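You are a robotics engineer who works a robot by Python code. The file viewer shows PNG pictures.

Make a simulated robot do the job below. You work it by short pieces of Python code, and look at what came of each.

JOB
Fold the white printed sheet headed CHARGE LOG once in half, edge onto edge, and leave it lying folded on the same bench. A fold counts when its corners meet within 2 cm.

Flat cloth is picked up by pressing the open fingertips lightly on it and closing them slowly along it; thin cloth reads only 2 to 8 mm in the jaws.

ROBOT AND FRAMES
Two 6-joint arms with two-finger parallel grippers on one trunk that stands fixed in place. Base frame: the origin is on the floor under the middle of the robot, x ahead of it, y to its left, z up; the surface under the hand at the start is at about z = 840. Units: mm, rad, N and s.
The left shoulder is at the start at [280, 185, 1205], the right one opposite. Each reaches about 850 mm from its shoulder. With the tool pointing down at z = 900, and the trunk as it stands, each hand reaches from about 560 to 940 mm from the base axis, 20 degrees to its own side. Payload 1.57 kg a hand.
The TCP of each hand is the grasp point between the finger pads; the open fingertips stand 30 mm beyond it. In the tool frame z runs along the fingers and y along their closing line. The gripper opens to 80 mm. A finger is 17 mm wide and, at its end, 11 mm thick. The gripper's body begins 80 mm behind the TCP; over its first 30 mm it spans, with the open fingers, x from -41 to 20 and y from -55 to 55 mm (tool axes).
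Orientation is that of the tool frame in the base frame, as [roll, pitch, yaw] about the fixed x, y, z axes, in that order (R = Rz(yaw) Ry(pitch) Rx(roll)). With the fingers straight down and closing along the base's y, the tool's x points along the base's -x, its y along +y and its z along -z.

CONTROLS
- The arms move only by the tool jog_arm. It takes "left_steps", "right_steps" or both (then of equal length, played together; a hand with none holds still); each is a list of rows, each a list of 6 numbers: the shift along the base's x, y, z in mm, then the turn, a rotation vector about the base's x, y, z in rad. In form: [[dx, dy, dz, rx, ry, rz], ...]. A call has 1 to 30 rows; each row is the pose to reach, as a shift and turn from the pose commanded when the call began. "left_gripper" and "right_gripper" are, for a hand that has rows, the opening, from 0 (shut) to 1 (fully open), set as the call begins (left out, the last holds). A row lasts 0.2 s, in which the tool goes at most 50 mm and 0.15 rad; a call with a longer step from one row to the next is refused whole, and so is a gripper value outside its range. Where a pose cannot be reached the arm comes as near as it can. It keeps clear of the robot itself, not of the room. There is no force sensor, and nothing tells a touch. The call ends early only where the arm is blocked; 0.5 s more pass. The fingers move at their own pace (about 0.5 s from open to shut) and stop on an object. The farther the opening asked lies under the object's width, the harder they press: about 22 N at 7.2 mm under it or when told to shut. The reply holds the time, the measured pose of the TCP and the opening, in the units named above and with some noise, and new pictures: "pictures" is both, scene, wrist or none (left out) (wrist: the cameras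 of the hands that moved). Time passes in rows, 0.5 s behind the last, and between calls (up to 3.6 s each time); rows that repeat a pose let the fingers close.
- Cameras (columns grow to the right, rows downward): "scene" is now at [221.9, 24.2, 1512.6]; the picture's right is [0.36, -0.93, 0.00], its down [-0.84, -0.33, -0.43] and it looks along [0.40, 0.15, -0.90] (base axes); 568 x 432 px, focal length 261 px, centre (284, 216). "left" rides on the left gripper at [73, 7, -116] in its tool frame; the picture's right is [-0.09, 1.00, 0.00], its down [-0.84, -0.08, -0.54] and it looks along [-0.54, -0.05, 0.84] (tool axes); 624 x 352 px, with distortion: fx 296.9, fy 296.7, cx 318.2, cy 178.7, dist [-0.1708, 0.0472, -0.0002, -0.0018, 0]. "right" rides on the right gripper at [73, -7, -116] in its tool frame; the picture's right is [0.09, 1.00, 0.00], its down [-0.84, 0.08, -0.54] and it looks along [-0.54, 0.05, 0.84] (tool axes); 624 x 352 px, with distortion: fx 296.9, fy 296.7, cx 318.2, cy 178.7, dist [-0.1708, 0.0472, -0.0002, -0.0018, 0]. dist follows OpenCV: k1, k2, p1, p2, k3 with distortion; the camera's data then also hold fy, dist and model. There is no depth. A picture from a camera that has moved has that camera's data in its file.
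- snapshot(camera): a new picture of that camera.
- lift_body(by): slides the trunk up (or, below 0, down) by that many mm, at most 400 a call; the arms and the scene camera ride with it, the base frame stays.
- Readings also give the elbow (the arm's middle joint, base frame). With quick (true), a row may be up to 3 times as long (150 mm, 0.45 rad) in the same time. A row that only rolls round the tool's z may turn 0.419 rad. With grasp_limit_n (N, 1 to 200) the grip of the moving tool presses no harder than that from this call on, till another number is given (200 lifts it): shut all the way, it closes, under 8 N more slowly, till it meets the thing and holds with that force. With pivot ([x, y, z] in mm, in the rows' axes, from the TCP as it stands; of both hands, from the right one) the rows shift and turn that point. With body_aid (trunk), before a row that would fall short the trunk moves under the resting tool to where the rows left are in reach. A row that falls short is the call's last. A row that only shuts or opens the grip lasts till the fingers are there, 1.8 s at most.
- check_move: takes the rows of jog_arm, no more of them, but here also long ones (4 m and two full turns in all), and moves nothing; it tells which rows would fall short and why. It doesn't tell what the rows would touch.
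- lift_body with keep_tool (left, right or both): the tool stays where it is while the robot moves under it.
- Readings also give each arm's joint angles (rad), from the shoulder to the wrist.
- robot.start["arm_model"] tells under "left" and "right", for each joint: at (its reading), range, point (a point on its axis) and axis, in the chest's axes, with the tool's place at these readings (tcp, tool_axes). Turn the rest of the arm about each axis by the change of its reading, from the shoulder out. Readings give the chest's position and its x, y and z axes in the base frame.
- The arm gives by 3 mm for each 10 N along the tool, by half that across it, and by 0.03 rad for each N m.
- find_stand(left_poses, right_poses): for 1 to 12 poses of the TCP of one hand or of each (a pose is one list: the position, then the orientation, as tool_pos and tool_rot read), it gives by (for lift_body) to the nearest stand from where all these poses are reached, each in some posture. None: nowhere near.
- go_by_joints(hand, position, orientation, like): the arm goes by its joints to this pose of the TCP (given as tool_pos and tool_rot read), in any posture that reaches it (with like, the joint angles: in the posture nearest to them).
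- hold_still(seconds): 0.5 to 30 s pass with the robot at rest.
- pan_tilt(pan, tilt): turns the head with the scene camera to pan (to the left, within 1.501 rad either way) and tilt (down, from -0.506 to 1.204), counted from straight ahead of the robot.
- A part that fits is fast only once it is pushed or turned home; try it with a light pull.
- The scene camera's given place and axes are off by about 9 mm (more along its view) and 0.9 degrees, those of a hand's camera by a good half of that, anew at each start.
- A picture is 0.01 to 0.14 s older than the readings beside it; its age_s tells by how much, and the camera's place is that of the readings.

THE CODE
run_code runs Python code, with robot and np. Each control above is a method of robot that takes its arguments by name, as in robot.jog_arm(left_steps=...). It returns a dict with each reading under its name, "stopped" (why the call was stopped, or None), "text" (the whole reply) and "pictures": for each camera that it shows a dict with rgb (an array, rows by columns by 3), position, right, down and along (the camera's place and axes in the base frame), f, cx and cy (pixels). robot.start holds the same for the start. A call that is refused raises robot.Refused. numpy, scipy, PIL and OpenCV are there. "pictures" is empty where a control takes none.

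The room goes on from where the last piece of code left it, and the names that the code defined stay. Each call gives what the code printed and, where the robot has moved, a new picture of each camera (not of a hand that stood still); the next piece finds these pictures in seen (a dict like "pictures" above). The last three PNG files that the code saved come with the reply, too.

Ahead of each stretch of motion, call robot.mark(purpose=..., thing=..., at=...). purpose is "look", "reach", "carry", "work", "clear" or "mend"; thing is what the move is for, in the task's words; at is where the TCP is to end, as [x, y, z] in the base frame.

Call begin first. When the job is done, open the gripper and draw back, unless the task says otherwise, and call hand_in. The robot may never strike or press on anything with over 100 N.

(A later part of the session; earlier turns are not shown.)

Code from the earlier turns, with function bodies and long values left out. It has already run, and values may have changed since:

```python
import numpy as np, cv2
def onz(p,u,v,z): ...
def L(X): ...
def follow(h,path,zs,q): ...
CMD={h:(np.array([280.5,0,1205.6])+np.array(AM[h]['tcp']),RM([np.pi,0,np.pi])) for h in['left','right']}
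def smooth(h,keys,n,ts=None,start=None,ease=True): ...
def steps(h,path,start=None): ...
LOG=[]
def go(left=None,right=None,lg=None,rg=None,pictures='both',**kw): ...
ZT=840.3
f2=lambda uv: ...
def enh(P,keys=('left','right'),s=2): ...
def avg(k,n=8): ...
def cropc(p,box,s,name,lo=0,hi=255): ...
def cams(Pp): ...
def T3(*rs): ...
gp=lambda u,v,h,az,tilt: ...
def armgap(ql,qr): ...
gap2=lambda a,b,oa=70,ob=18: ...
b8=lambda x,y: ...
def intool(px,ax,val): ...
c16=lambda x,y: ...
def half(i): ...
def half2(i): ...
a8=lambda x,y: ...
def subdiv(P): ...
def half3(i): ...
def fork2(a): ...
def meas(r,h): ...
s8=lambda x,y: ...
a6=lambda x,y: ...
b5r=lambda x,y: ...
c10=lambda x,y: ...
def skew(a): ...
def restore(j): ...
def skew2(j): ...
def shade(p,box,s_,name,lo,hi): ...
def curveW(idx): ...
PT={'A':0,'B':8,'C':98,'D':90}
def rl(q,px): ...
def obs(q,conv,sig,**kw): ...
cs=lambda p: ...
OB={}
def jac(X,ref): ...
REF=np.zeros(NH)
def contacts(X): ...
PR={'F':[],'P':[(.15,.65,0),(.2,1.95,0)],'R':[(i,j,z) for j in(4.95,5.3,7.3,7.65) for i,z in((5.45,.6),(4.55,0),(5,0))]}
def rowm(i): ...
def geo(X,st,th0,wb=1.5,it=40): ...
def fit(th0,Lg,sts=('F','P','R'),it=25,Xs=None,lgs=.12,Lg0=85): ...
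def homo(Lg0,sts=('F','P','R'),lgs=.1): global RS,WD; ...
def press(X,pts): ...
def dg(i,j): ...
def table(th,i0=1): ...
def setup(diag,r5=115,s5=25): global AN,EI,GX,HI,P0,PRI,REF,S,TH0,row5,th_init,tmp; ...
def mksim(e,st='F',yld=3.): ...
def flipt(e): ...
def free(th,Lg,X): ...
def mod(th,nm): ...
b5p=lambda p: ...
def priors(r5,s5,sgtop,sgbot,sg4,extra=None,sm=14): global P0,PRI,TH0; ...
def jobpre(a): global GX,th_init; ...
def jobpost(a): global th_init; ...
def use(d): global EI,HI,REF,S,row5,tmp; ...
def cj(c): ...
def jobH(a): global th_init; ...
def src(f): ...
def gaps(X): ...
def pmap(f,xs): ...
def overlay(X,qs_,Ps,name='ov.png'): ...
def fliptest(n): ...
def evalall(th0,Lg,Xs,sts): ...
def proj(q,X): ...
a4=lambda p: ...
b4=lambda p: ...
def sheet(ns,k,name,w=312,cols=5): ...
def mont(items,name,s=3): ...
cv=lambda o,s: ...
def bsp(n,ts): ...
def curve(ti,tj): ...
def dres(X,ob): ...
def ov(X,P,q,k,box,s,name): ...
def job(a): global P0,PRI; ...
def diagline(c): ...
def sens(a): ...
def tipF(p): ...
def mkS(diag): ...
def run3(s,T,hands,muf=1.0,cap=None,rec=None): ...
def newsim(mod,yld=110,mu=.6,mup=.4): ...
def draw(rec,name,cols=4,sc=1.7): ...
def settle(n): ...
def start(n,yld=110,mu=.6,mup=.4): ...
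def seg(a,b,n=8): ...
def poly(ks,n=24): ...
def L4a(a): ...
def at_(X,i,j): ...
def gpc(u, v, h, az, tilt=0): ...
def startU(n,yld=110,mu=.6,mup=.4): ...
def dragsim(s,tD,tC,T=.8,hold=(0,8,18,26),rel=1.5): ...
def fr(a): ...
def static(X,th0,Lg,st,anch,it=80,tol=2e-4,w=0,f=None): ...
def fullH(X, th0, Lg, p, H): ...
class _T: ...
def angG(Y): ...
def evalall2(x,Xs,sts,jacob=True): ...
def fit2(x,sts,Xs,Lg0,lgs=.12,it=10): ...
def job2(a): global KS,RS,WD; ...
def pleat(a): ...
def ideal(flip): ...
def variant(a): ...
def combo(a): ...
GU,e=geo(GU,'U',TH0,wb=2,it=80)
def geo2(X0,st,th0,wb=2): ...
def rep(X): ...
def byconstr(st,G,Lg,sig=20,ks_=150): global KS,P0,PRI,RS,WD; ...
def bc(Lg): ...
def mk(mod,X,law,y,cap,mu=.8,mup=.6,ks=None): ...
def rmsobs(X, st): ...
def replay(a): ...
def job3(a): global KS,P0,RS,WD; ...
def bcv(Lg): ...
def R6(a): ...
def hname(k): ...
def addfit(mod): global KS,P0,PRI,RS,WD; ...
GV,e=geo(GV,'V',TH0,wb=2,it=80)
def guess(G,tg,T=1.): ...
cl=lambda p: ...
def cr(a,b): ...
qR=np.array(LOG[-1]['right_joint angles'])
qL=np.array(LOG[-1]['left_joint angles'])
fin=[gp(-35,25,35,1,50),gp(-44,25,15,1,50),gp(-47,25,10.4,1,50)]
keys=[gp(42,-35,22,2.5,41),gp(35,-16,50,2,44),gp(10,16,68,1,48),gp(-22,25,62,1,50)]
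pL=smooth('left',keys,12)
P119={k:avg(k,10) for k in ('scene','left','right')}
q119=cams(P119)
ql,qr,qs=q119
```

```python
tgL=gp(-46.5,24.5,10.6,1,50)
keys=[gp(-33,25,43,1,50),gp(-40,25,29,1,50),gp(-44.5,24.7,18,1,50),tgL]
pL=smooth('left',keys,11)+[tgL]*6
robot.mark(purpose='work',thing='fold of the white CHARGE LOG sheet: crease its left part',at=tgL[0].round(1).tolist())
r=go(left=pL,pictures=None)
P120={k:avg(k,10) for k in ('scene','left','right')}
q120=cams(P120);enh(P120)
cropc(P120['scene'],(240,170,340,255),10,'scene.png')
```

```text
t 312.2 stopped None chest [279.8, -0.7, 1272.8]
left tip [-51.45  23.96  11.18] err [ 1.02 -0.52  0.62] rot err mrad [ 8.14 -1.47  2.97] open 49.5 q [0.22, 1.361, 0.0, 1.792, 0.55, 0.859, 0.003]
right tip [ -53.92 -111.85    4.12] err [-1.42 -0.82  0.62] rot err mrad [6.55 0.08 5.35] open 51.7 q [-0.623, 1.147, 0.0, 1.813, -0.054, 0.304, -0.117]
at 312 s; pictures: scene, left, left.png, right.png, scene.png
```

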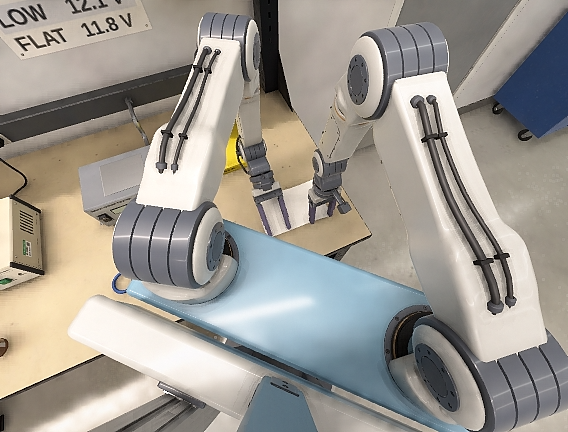

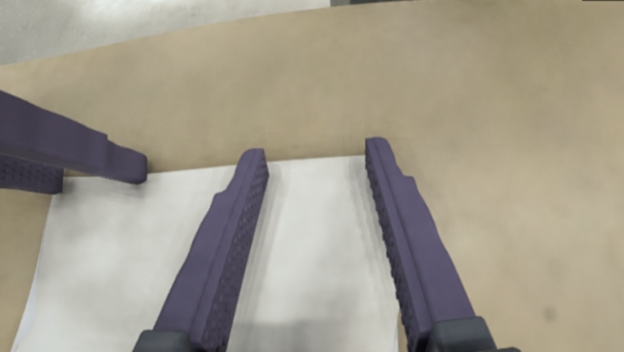

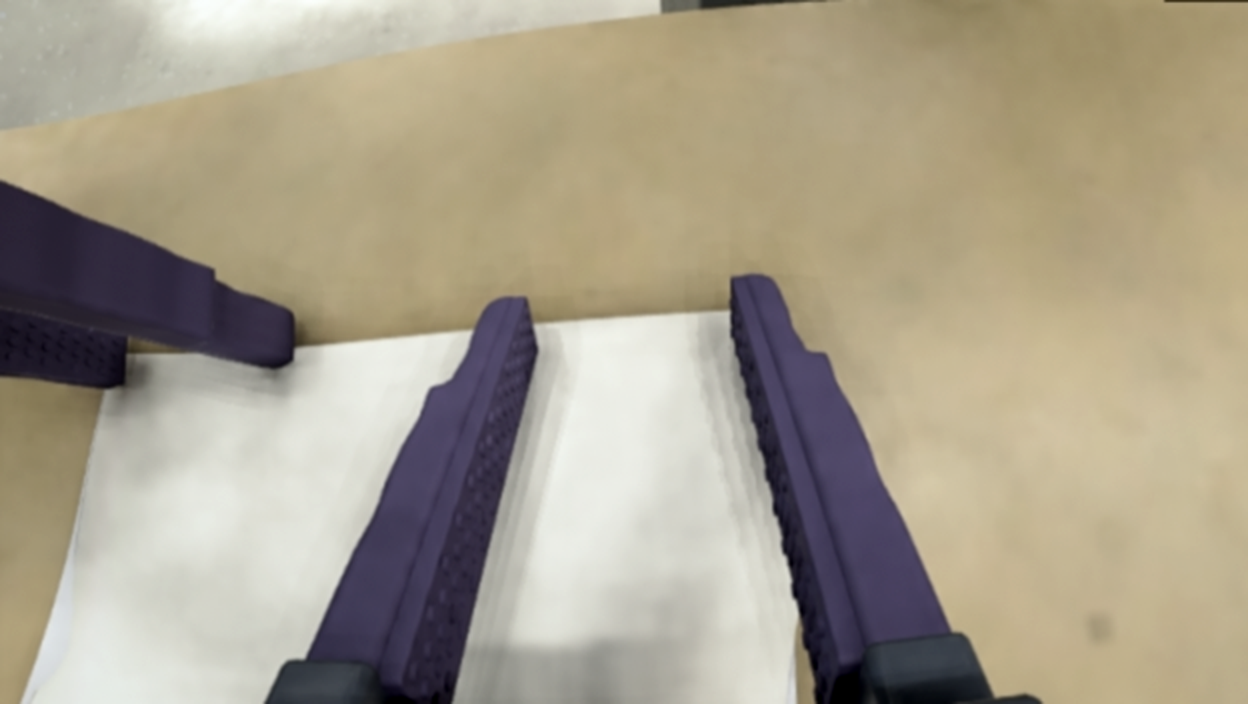

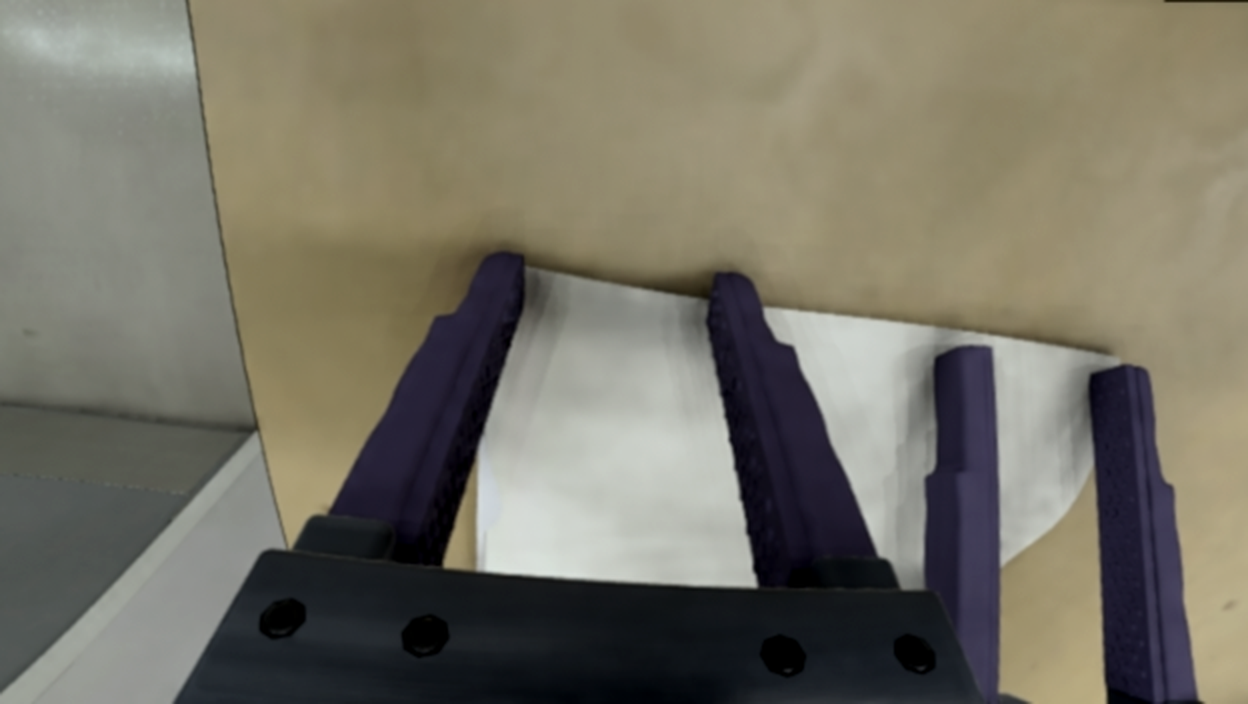

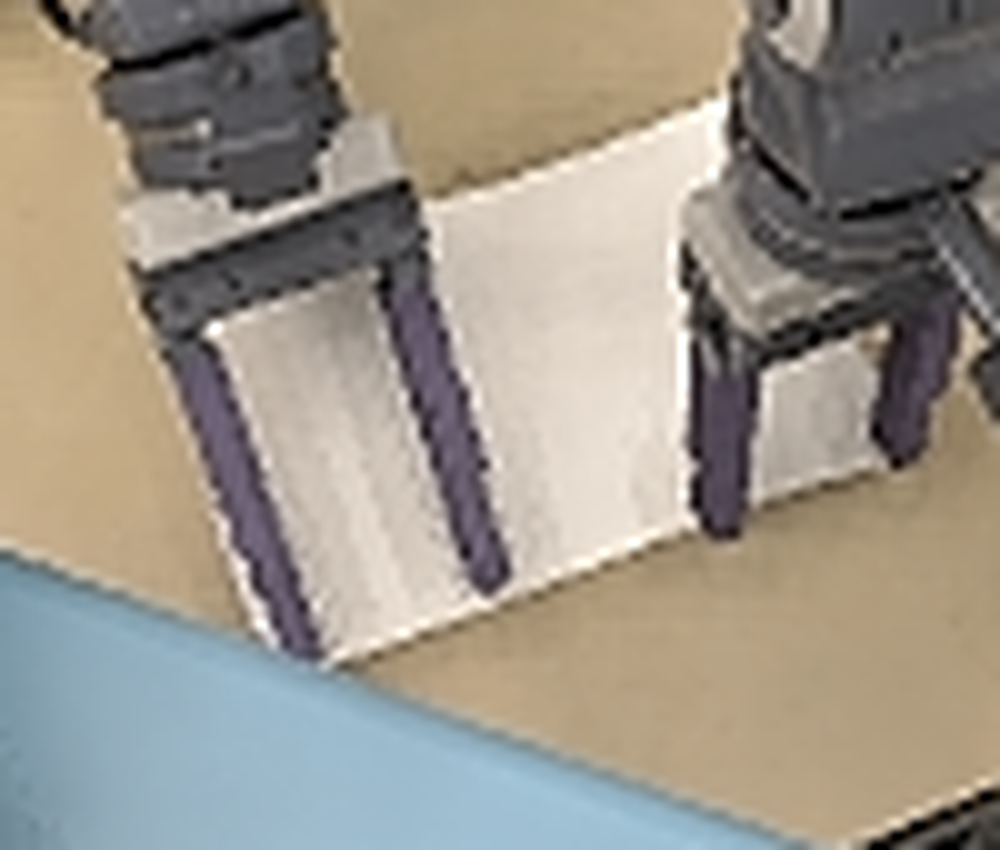

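```python
r=robot.hold_still(seconds=4)
up=gp(-22,25,62,1,50)
pL=smooth('left',[gp(-44.5,24.7,19,1,50),gp(-36,25,38,1,50),up],9)
robot.mark(purpose='clear',thing='left part of the fold of the white CHARGE LOG sheet',at=up[0].round(1).tolist())
r=go(left=pL,pictures=None)
P121={k:avg(k,10) for k in ('scene','left','right')}
q121=cams(P121);enh(P121)
mont([(P119,'scene',(240,170,340,255)),(P121,'scene',(240,170,340,255))],'scene.png',8)
```

```text
t 318.6 stopped None chest [279.8, -0.7, 1272.8]
left tip [-29.12  24.67  60.78] err [-1.15 -0.31 -1.18] rot err mrad [ 8.14 -1.47  2.97] open 49.5 q [0.251, 1.22, 0.0, 1.838, 0.482, 0.941, 0.063]
right tip [ -53.92 -111.85    4.02] err [-1.42 -0.82  0.52] rot err mrad [6.55 0.08 5.35] open 51.7 q [-0.623, 1.147, 0.0, 1.813, -0.052, 0.304, -0.119]
at 319 s; pictures: scene, left, left.png, right.png, scene.png
```

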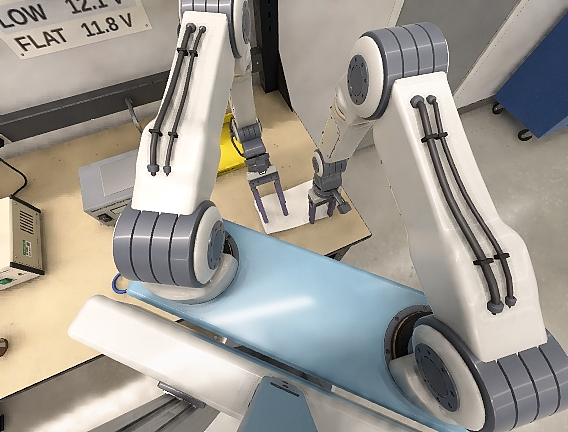

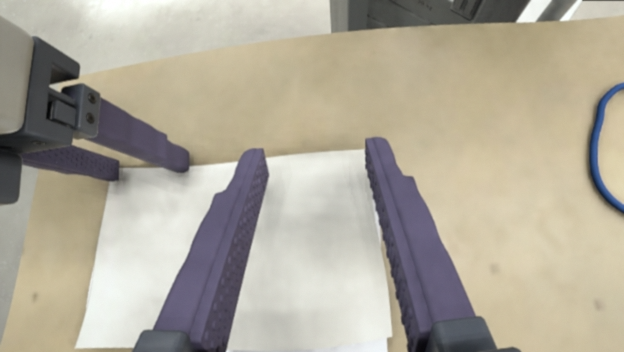

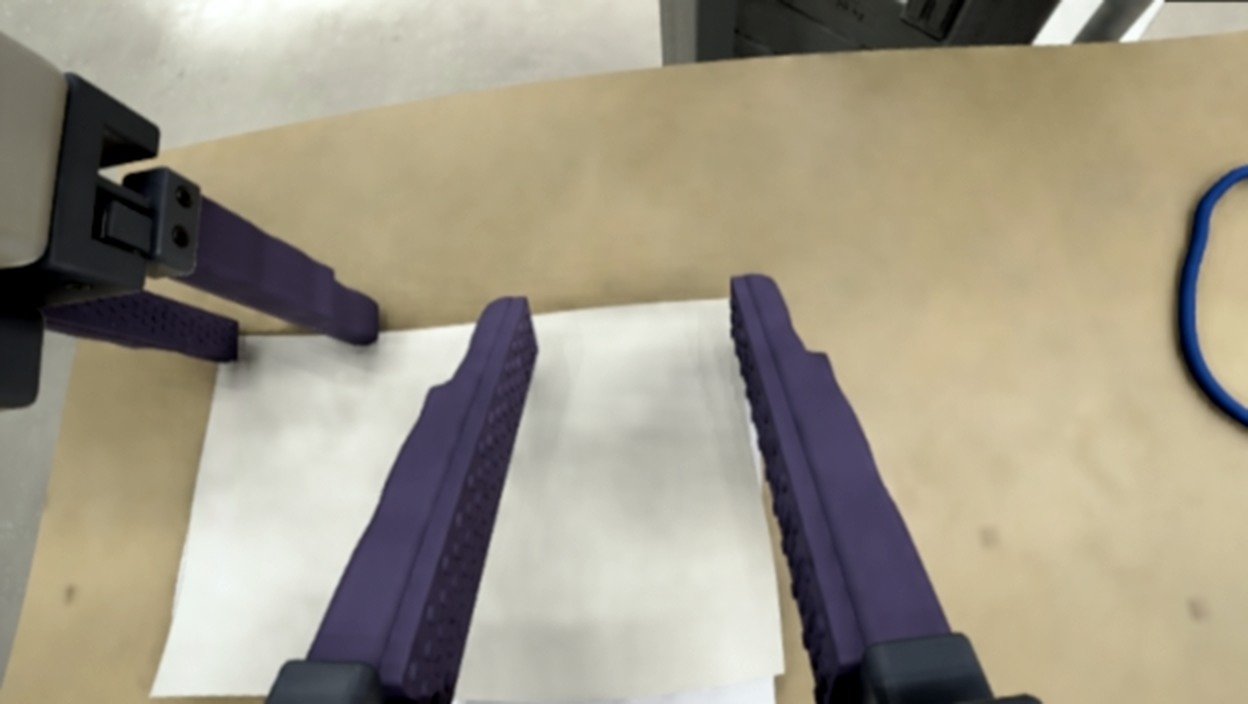

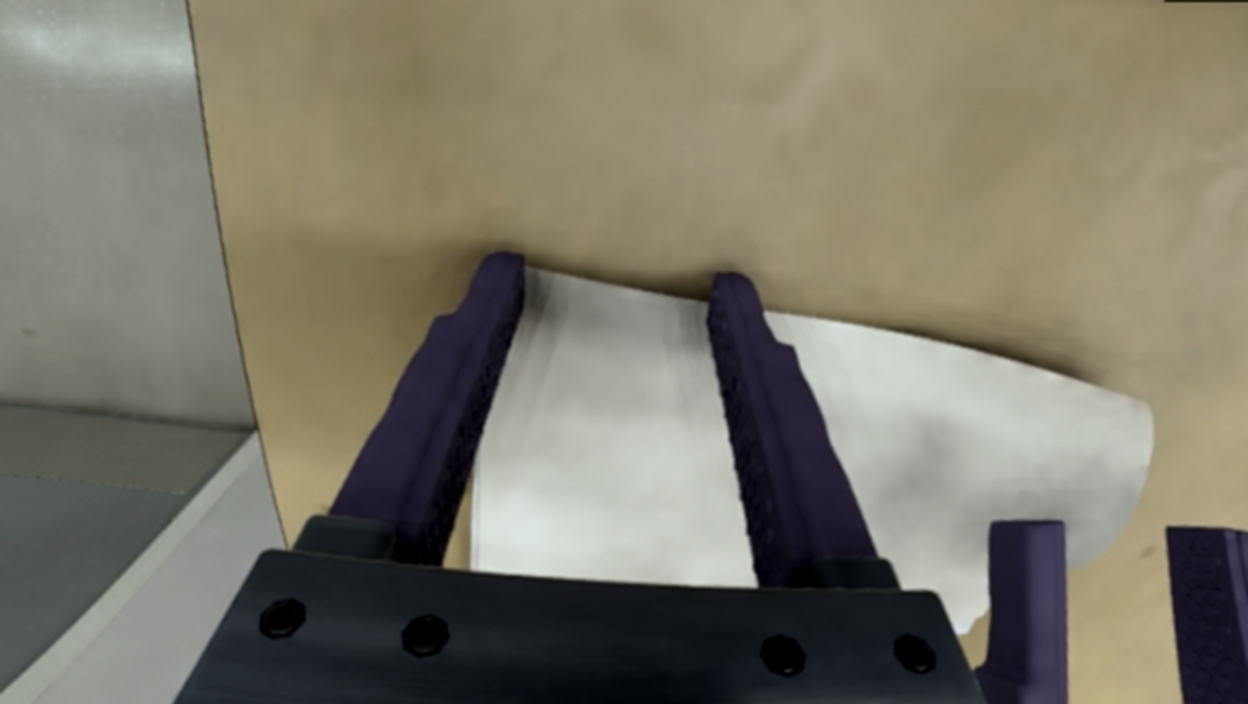

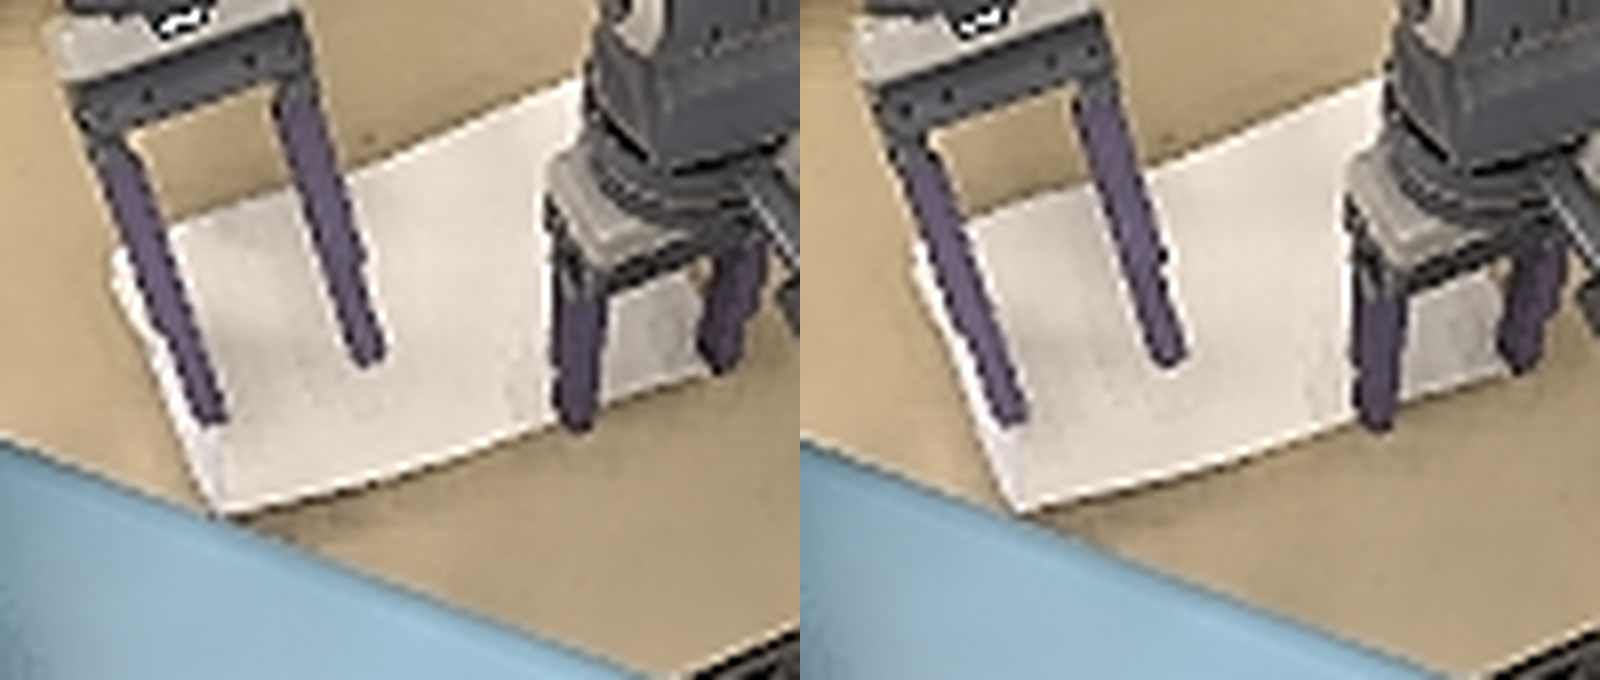

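```python
upR=gp(-45,-125,78,2,9)
pR=smooth('right',[gp(-46,-111,12,2,7),gp(-45,-111,32,2,7),gp(-45,-115,55,2,8),upR],14,ts=[0,.3,.6,.82,1])
print(steps('right',pR),[round(gap2(CMD['left'],p,50,52)) for p in pR])
robot.mark(purpose='clear',thing='right part of the fold of the white CHARGE LOG sheet',at=upR[0].round(1).tolist())
r=go(right=pR,pictures=None)
P122={k:avg(k,10) for k in ('scene','left','right')}
q122=cams(P122);enh(P122)
cropc(P122['scene'],(240,170,340,255),10,'scene.png')
```

```text
(np.float64(9.018383784403001), 0.008000070014702152) [39, 39, 39, 40, 41, 42, 44, 47, 50, 51, 52, 56, 60, 64]
t 322.2 stopped None chest [279.8, -0.8, 1272.8]
left tip [-29.26  24.67  60.78] err [-1.29 -0.32 -1.18] rot err mrad [ 8.14 -1.47  2.97] open 49.5 q [0.251, 1.222, 0.0, 1.838, 0.482, 0.941, 0.063]
right tip [ -51.05 -124.11   77.46] err [-0.1   0.89 -0.53] rot err mrad [ 7.57 -1.8   2.97] open 51.7 q [-0.595, 0.955, 0.0, 1.869, -0.054, 0.471, -0.148]
at 322 s; pictures: scene, right, left.png, right.png, scene.png
```

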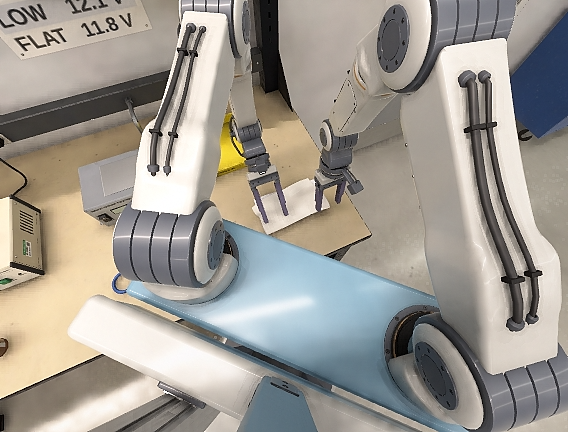

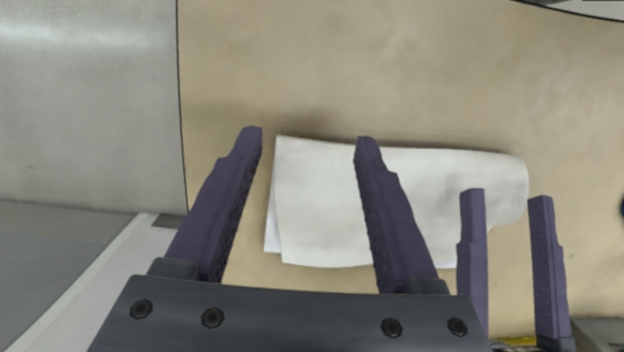

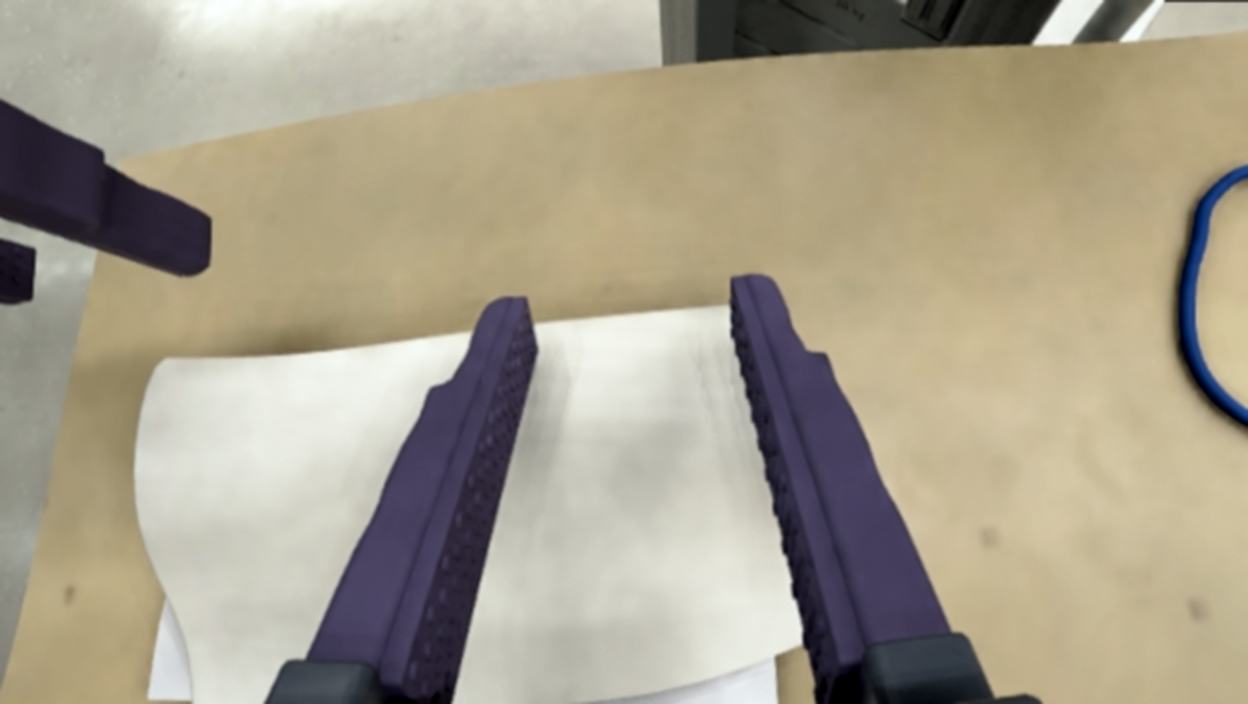

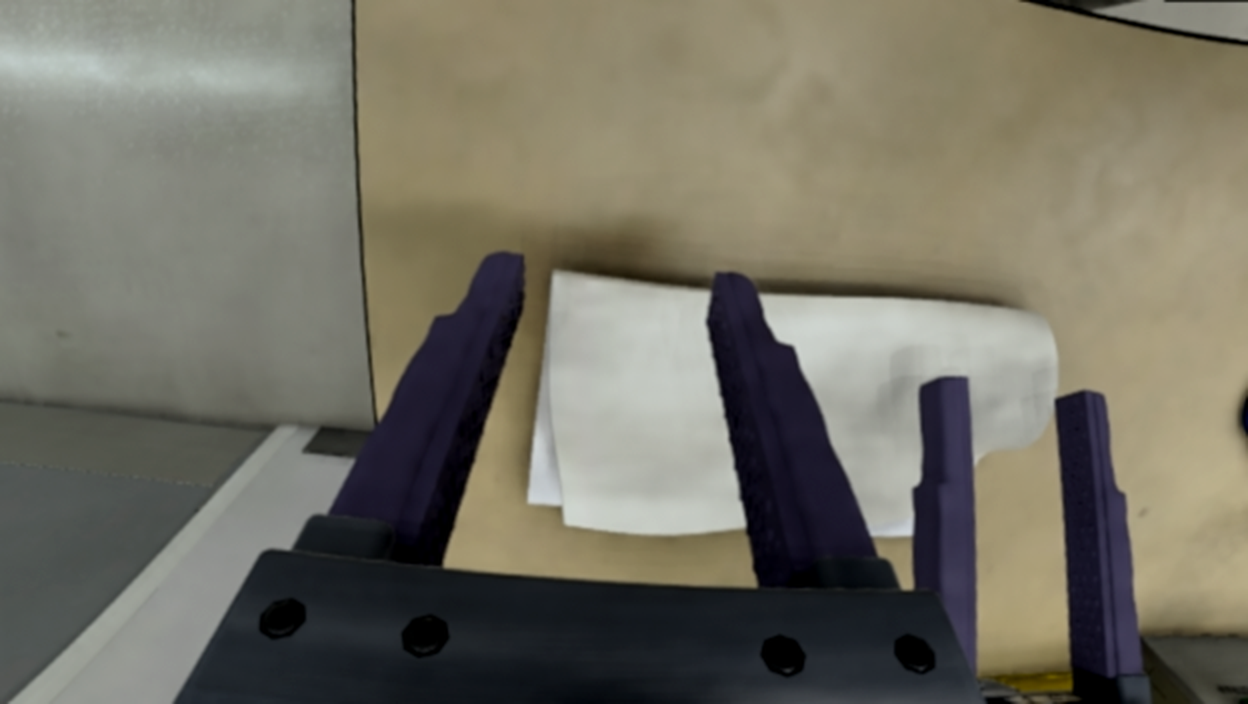

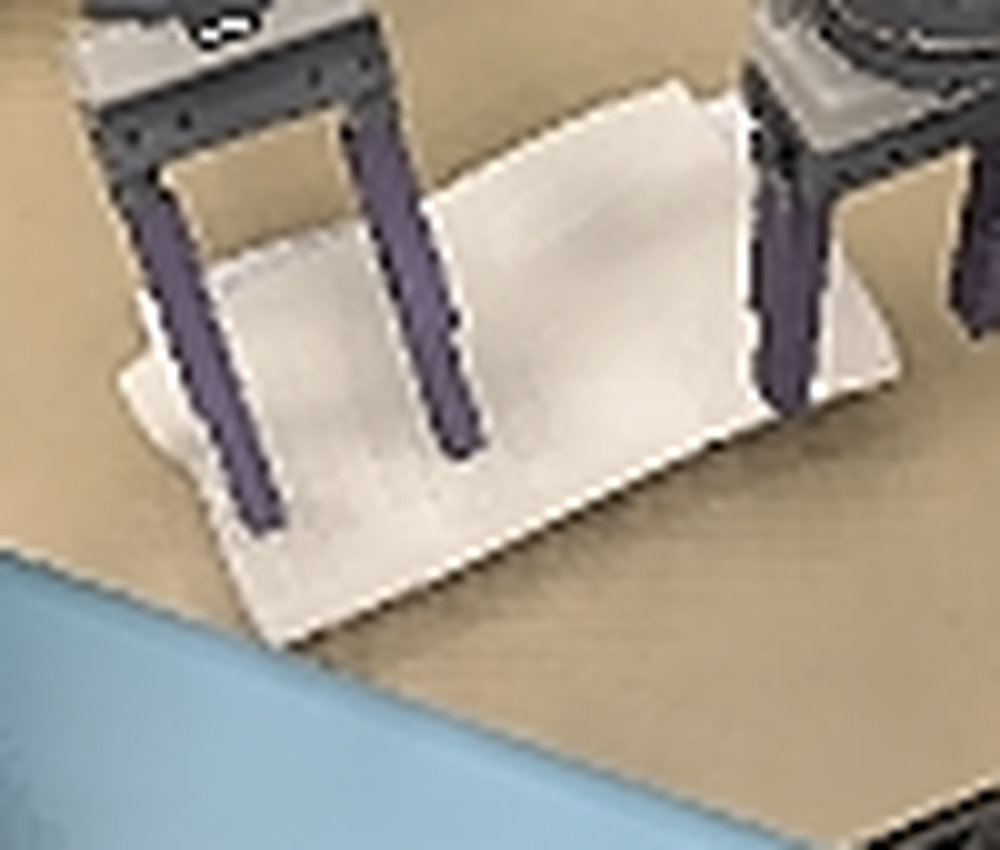

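```python
ql,qr,qs=q122
print('C',T3((qr,f2((565,525))),(qs,cs((677,78)))))
print('B',T3((qr,f2((528,503))),(ql,f2((147,700)))))
print('fr',T3((qr,f2((553,269))),(ql,f2((165,358))),(qs,cs((902,375)))))
for h in (0,5,10,15): print(h,'D',np.round(L(onz(qs,*cs((118,378)),ZT+h)),1),'A',np.round(L(onz(qs,*cs((135,298)),ZT+h)),1),'C',np.round(L(onz(qr,*f2((565,525)),ZT+h)),1))
cropc(P122['right'],(240,120,560,290),5,'right.png',60,240)
cropc(P122['left'],(50,140,450,352),4,'left.png',100,255)
```

```text
C (array([  96.2, -135.5,    6. ]), [0.2, 0.2])
B (array([  79.8, -154.1,   12.5]), [0.4, 0.4])
fr (array([ -40.3, -149.3,   28.2]), [0.6, 1.7, 1.5])
0 D [62.5 75.   0. ] A [88.  60.4  0. ] C [ 101.1 -135.5    0. ]
5 D [60.  75.4  5. ] A [85.2 60.8  5. ] C [  96.9 -135.4    5. ]
10 D [57.4 75.7 10. ] A [82.5 61.3 10. ] C [  92.6 -135.4   10. ]
15 D [54.8 76.1 15. ] A [79.7 61.7 15. ] C [  88.3 -135.3   15. ]
at 322 s; pictures: right.png, left.png
```

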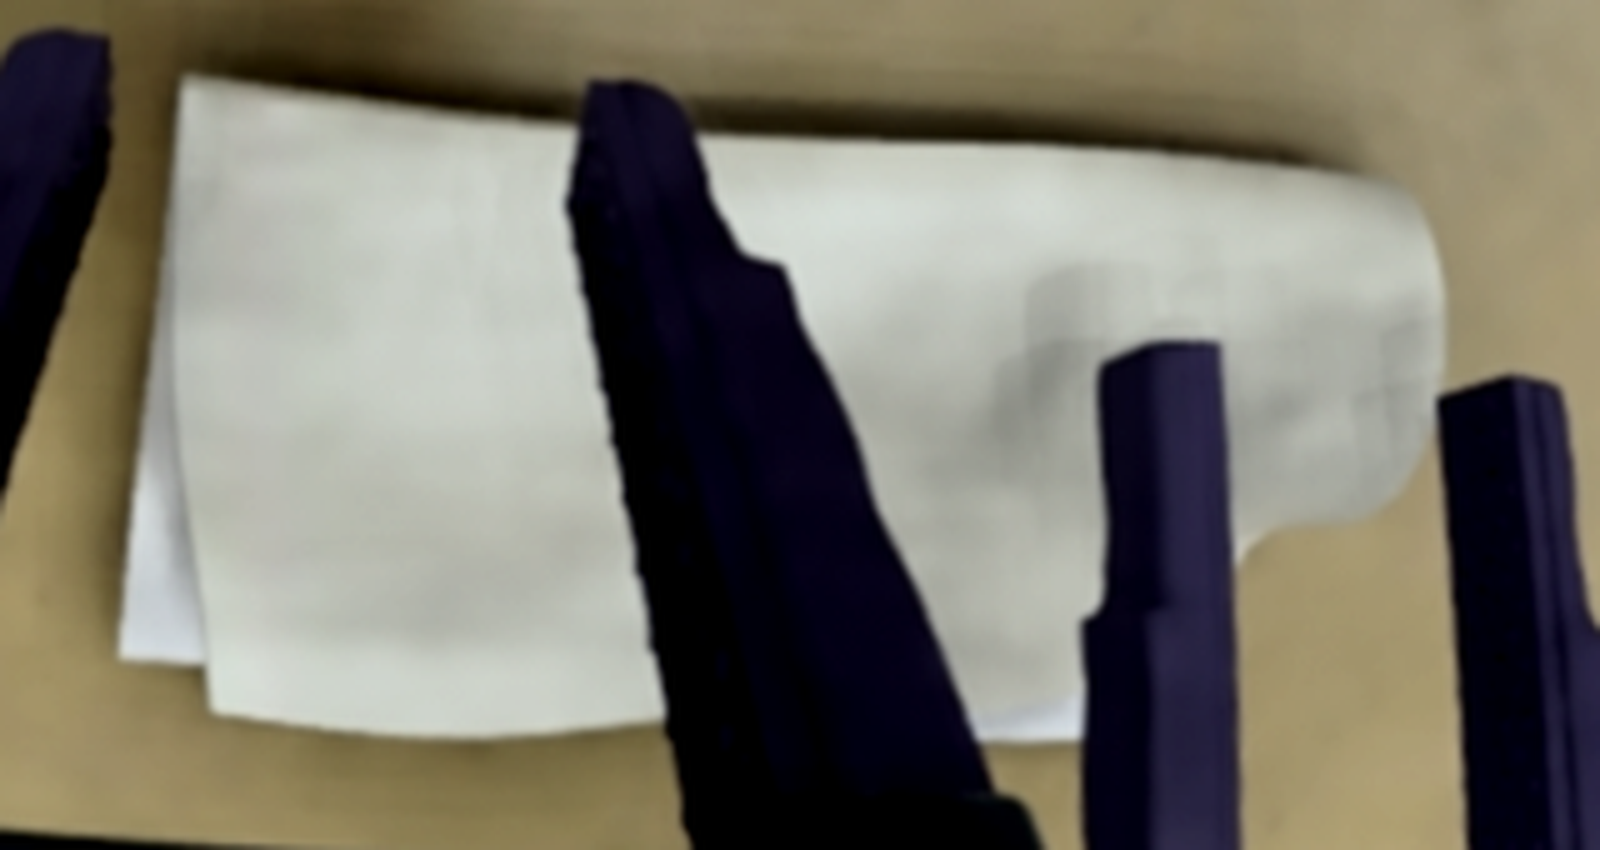

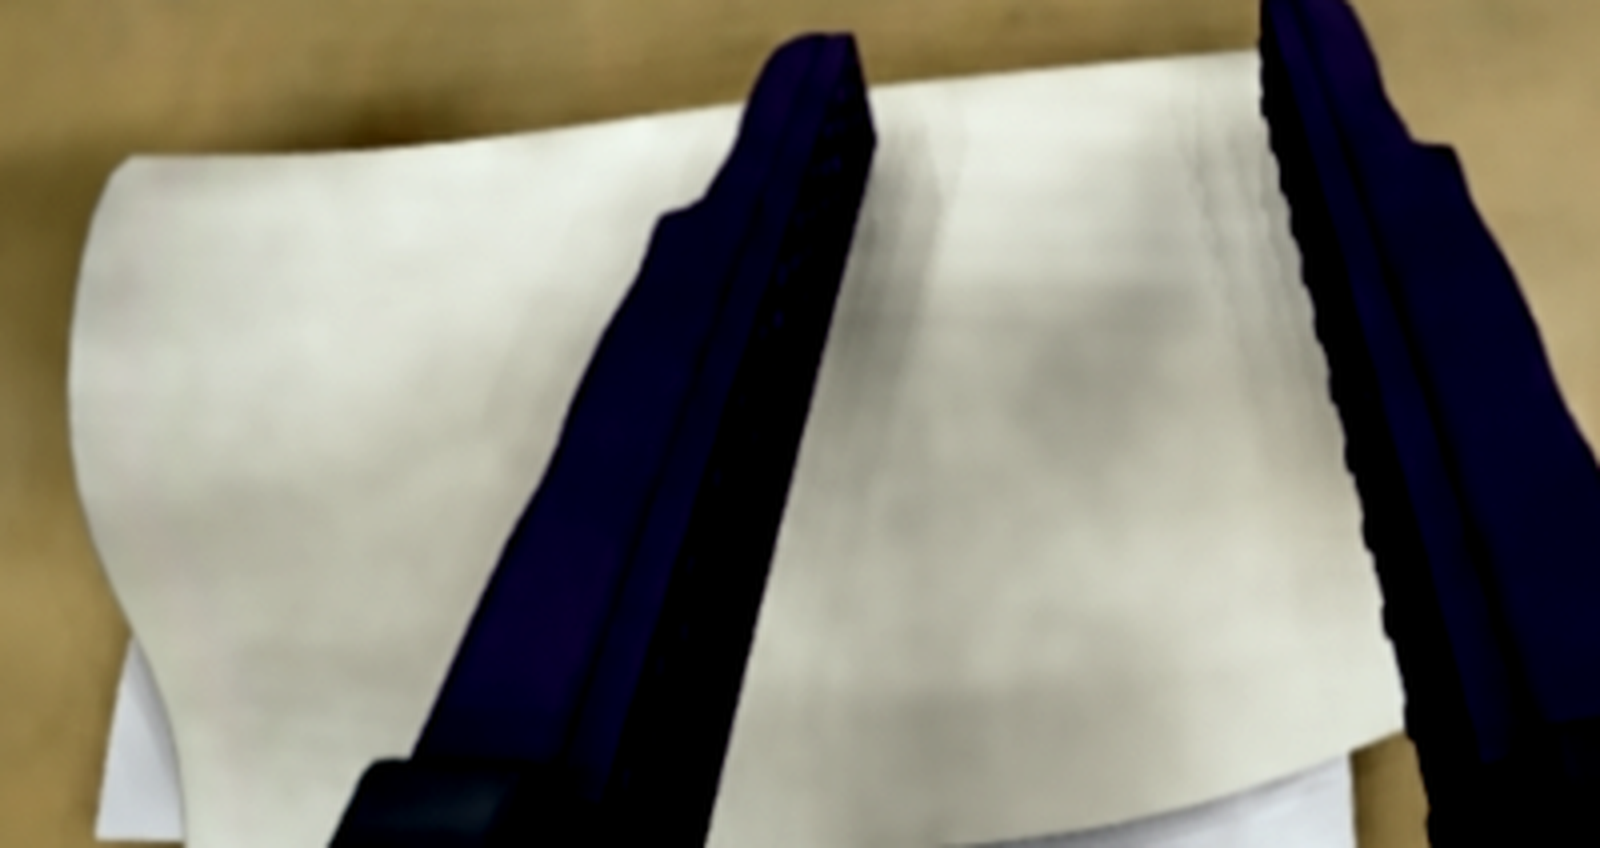

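```python
PT.pop('F',None);PT.pop('G',None)
cL=lambda p:(50+(p[0]+.5)/4-.5,140+(p[1]+.5)/4-.5);cR=lambda p:(240+(p[0]+.5)/5-.5,120+(p[1]+.5)/5-.5)
OB['Z']=obs(ql,cL,1.2,B=(96,838),tr=[(125,160),(92,210),(74,300),(69,400),(82,510),(125,610),(165,690),(184,790)],br=[(128,650),(110,750)],tf=[(1000,843),(1100,828),(1200,805),(1300,770),(1400,732)],bl=[(1349,770),(1355,840)],si=[(200,156),(350,150),(550,131),(700,109),(950,77),(1200,53)],bf=[(160,841)])\
 +obs(qr,cR,1.3,C=(213,713),B=(120,660),tr=[(183,80),(174,200),(172,330),(180,460),(198,580)],br=[(160,290),(140,480)],si=[(250,82),(400,106),(550,124),(750,133),(950,140),(1150,152),(1300,168)],tl=[(1410,195),(1440,260),(1446,340),(1428,440),(1390,505),(1330,524),(1270,532),(1240,560)],tf=[(300,726),(450,739),(600,729),(1000,715),(1070,697)],bf=[(180,665),(1000,741),(1070,741)])\
 +obs(qs,cs,2.2,C=(677,78),D=(118,378),tl=[(150,435),(185,468),(210,530),(240,600)],tf=[(145,352),(440,195),(520,148),(600,108)],si=[(330,625),(450,570),(600,500),(720,440),(850,395)],bf=[(230,262),(330,230),(720,100)],bl=[(140,305),(150,345)])
PR['Z']=[]
X0=(GU+GV)/2+np.array([12,-3,0])
GZ,e=geo2(X0,'Z',jac(X0,REF)[0]);print(e);rep(GZ)
ov(GZ,P122,ql,'left',(50,140,450,352),4,'left.png');ov(GZ,P122,qr,'right',(240,120,560,290),5,'right.png');ov(GZ,P122,qs,'scene',(240,170,340,255),10,'scene.png')
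```

```text
0.6244549165385219
D-A [-21.  16.  -4.] 27  C-B [12. 18. -1.] 22 hmax 46
r2    5   -2   -3   -2    0   -3   -3   -4 |d  -9   0   3   1  -3   0   0   5 |c  -5  -4   1   3   1   1  -3
r3    8    4    3    6   10   11   12    8 |d  -6   2   5   3   2   1   0   0 |c  -1  -3  -2  -1   0   0   1
r4   34   39   41   44   48   52   56   61 |d   9   8   7   8   7   7   7   7 |c  -6  -5  -5  -5  -5  -5  -4
r5  103   99   96   97   94   97   97   96 |d   2   3   9   3  12   6   6   7 |c  -1  -2  -6  -2  -9  -4  -4
r6   23   20   12   10    7    3    4    4 |d  -1  -3   0   8  -1   7   8   9 |c   2   6  -4   1  -4  -5  -5
r7   50   63   42   38   44   42   36   27 |d  15 -31   2   8   4   0  -4  -3 |c -11  26   0  -6  -1   1   5
r8   11    1   -2   -2   -7  -11  -15  -15 |d -46  -2   8  -3  -5 -10  -4  21 |c  -1  29   0  -1   3   5   5
r9  -16  -12   -3   -5   -2   -1   -2  -12 |d   5  19  -6  -1  -8  -6   7 -12 |c  -6  20   2  -4   2   6  16
[[82, 60, 5], [54, 61, 4], [26, 62, 3], [-2, 63, 1], [-30, 64, 0], [-54, 64, 13], [-34, 67, 32], [-7, 70, 41], [17, 69, 26], [34, 69, 4], [61, 75, 1]]
[[80, 8, 15], [53, 9, 11], [25, 9, 8], [-3, 9, 3], [-31, 10, 1], [-52, 11, 19], [-30, 13, 36], [-4, 16, 46], [22, 19, 36], [48, 22, 26], [73, 25, 16]]
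[[80, -45, 11], [52, -45, 8], [25, -45, 5], [-3, -45, 2], [-31, -44, 3], [-49, -43, 24], [-25, -40, 38], [2, -38, 46], [26, -35, 32], [52, -32, 21], [78, -29, 13]]
[[79, -99, 13], [52, -99, 11], [24, -99, 8], [-4, -99, 4], [-32, -98, 5], [-46, -96, 29], [-20, -94, 38], [8, -92, 43], [31, -88, 29], [58, -85, 23], [86, -82, 19]]
[[79, -153, 14], [51, -153, 12], [23, -153, 10], [-5, -152, 7], [-33, -152, 9], [-43, -150, 35], [-15, -148, 39], [13, -145, 39], [38, -142, 26], [63, -137, 15], [90, -135, 12]]
at 322 s; pictures: left.png, right.png, scene.png
```

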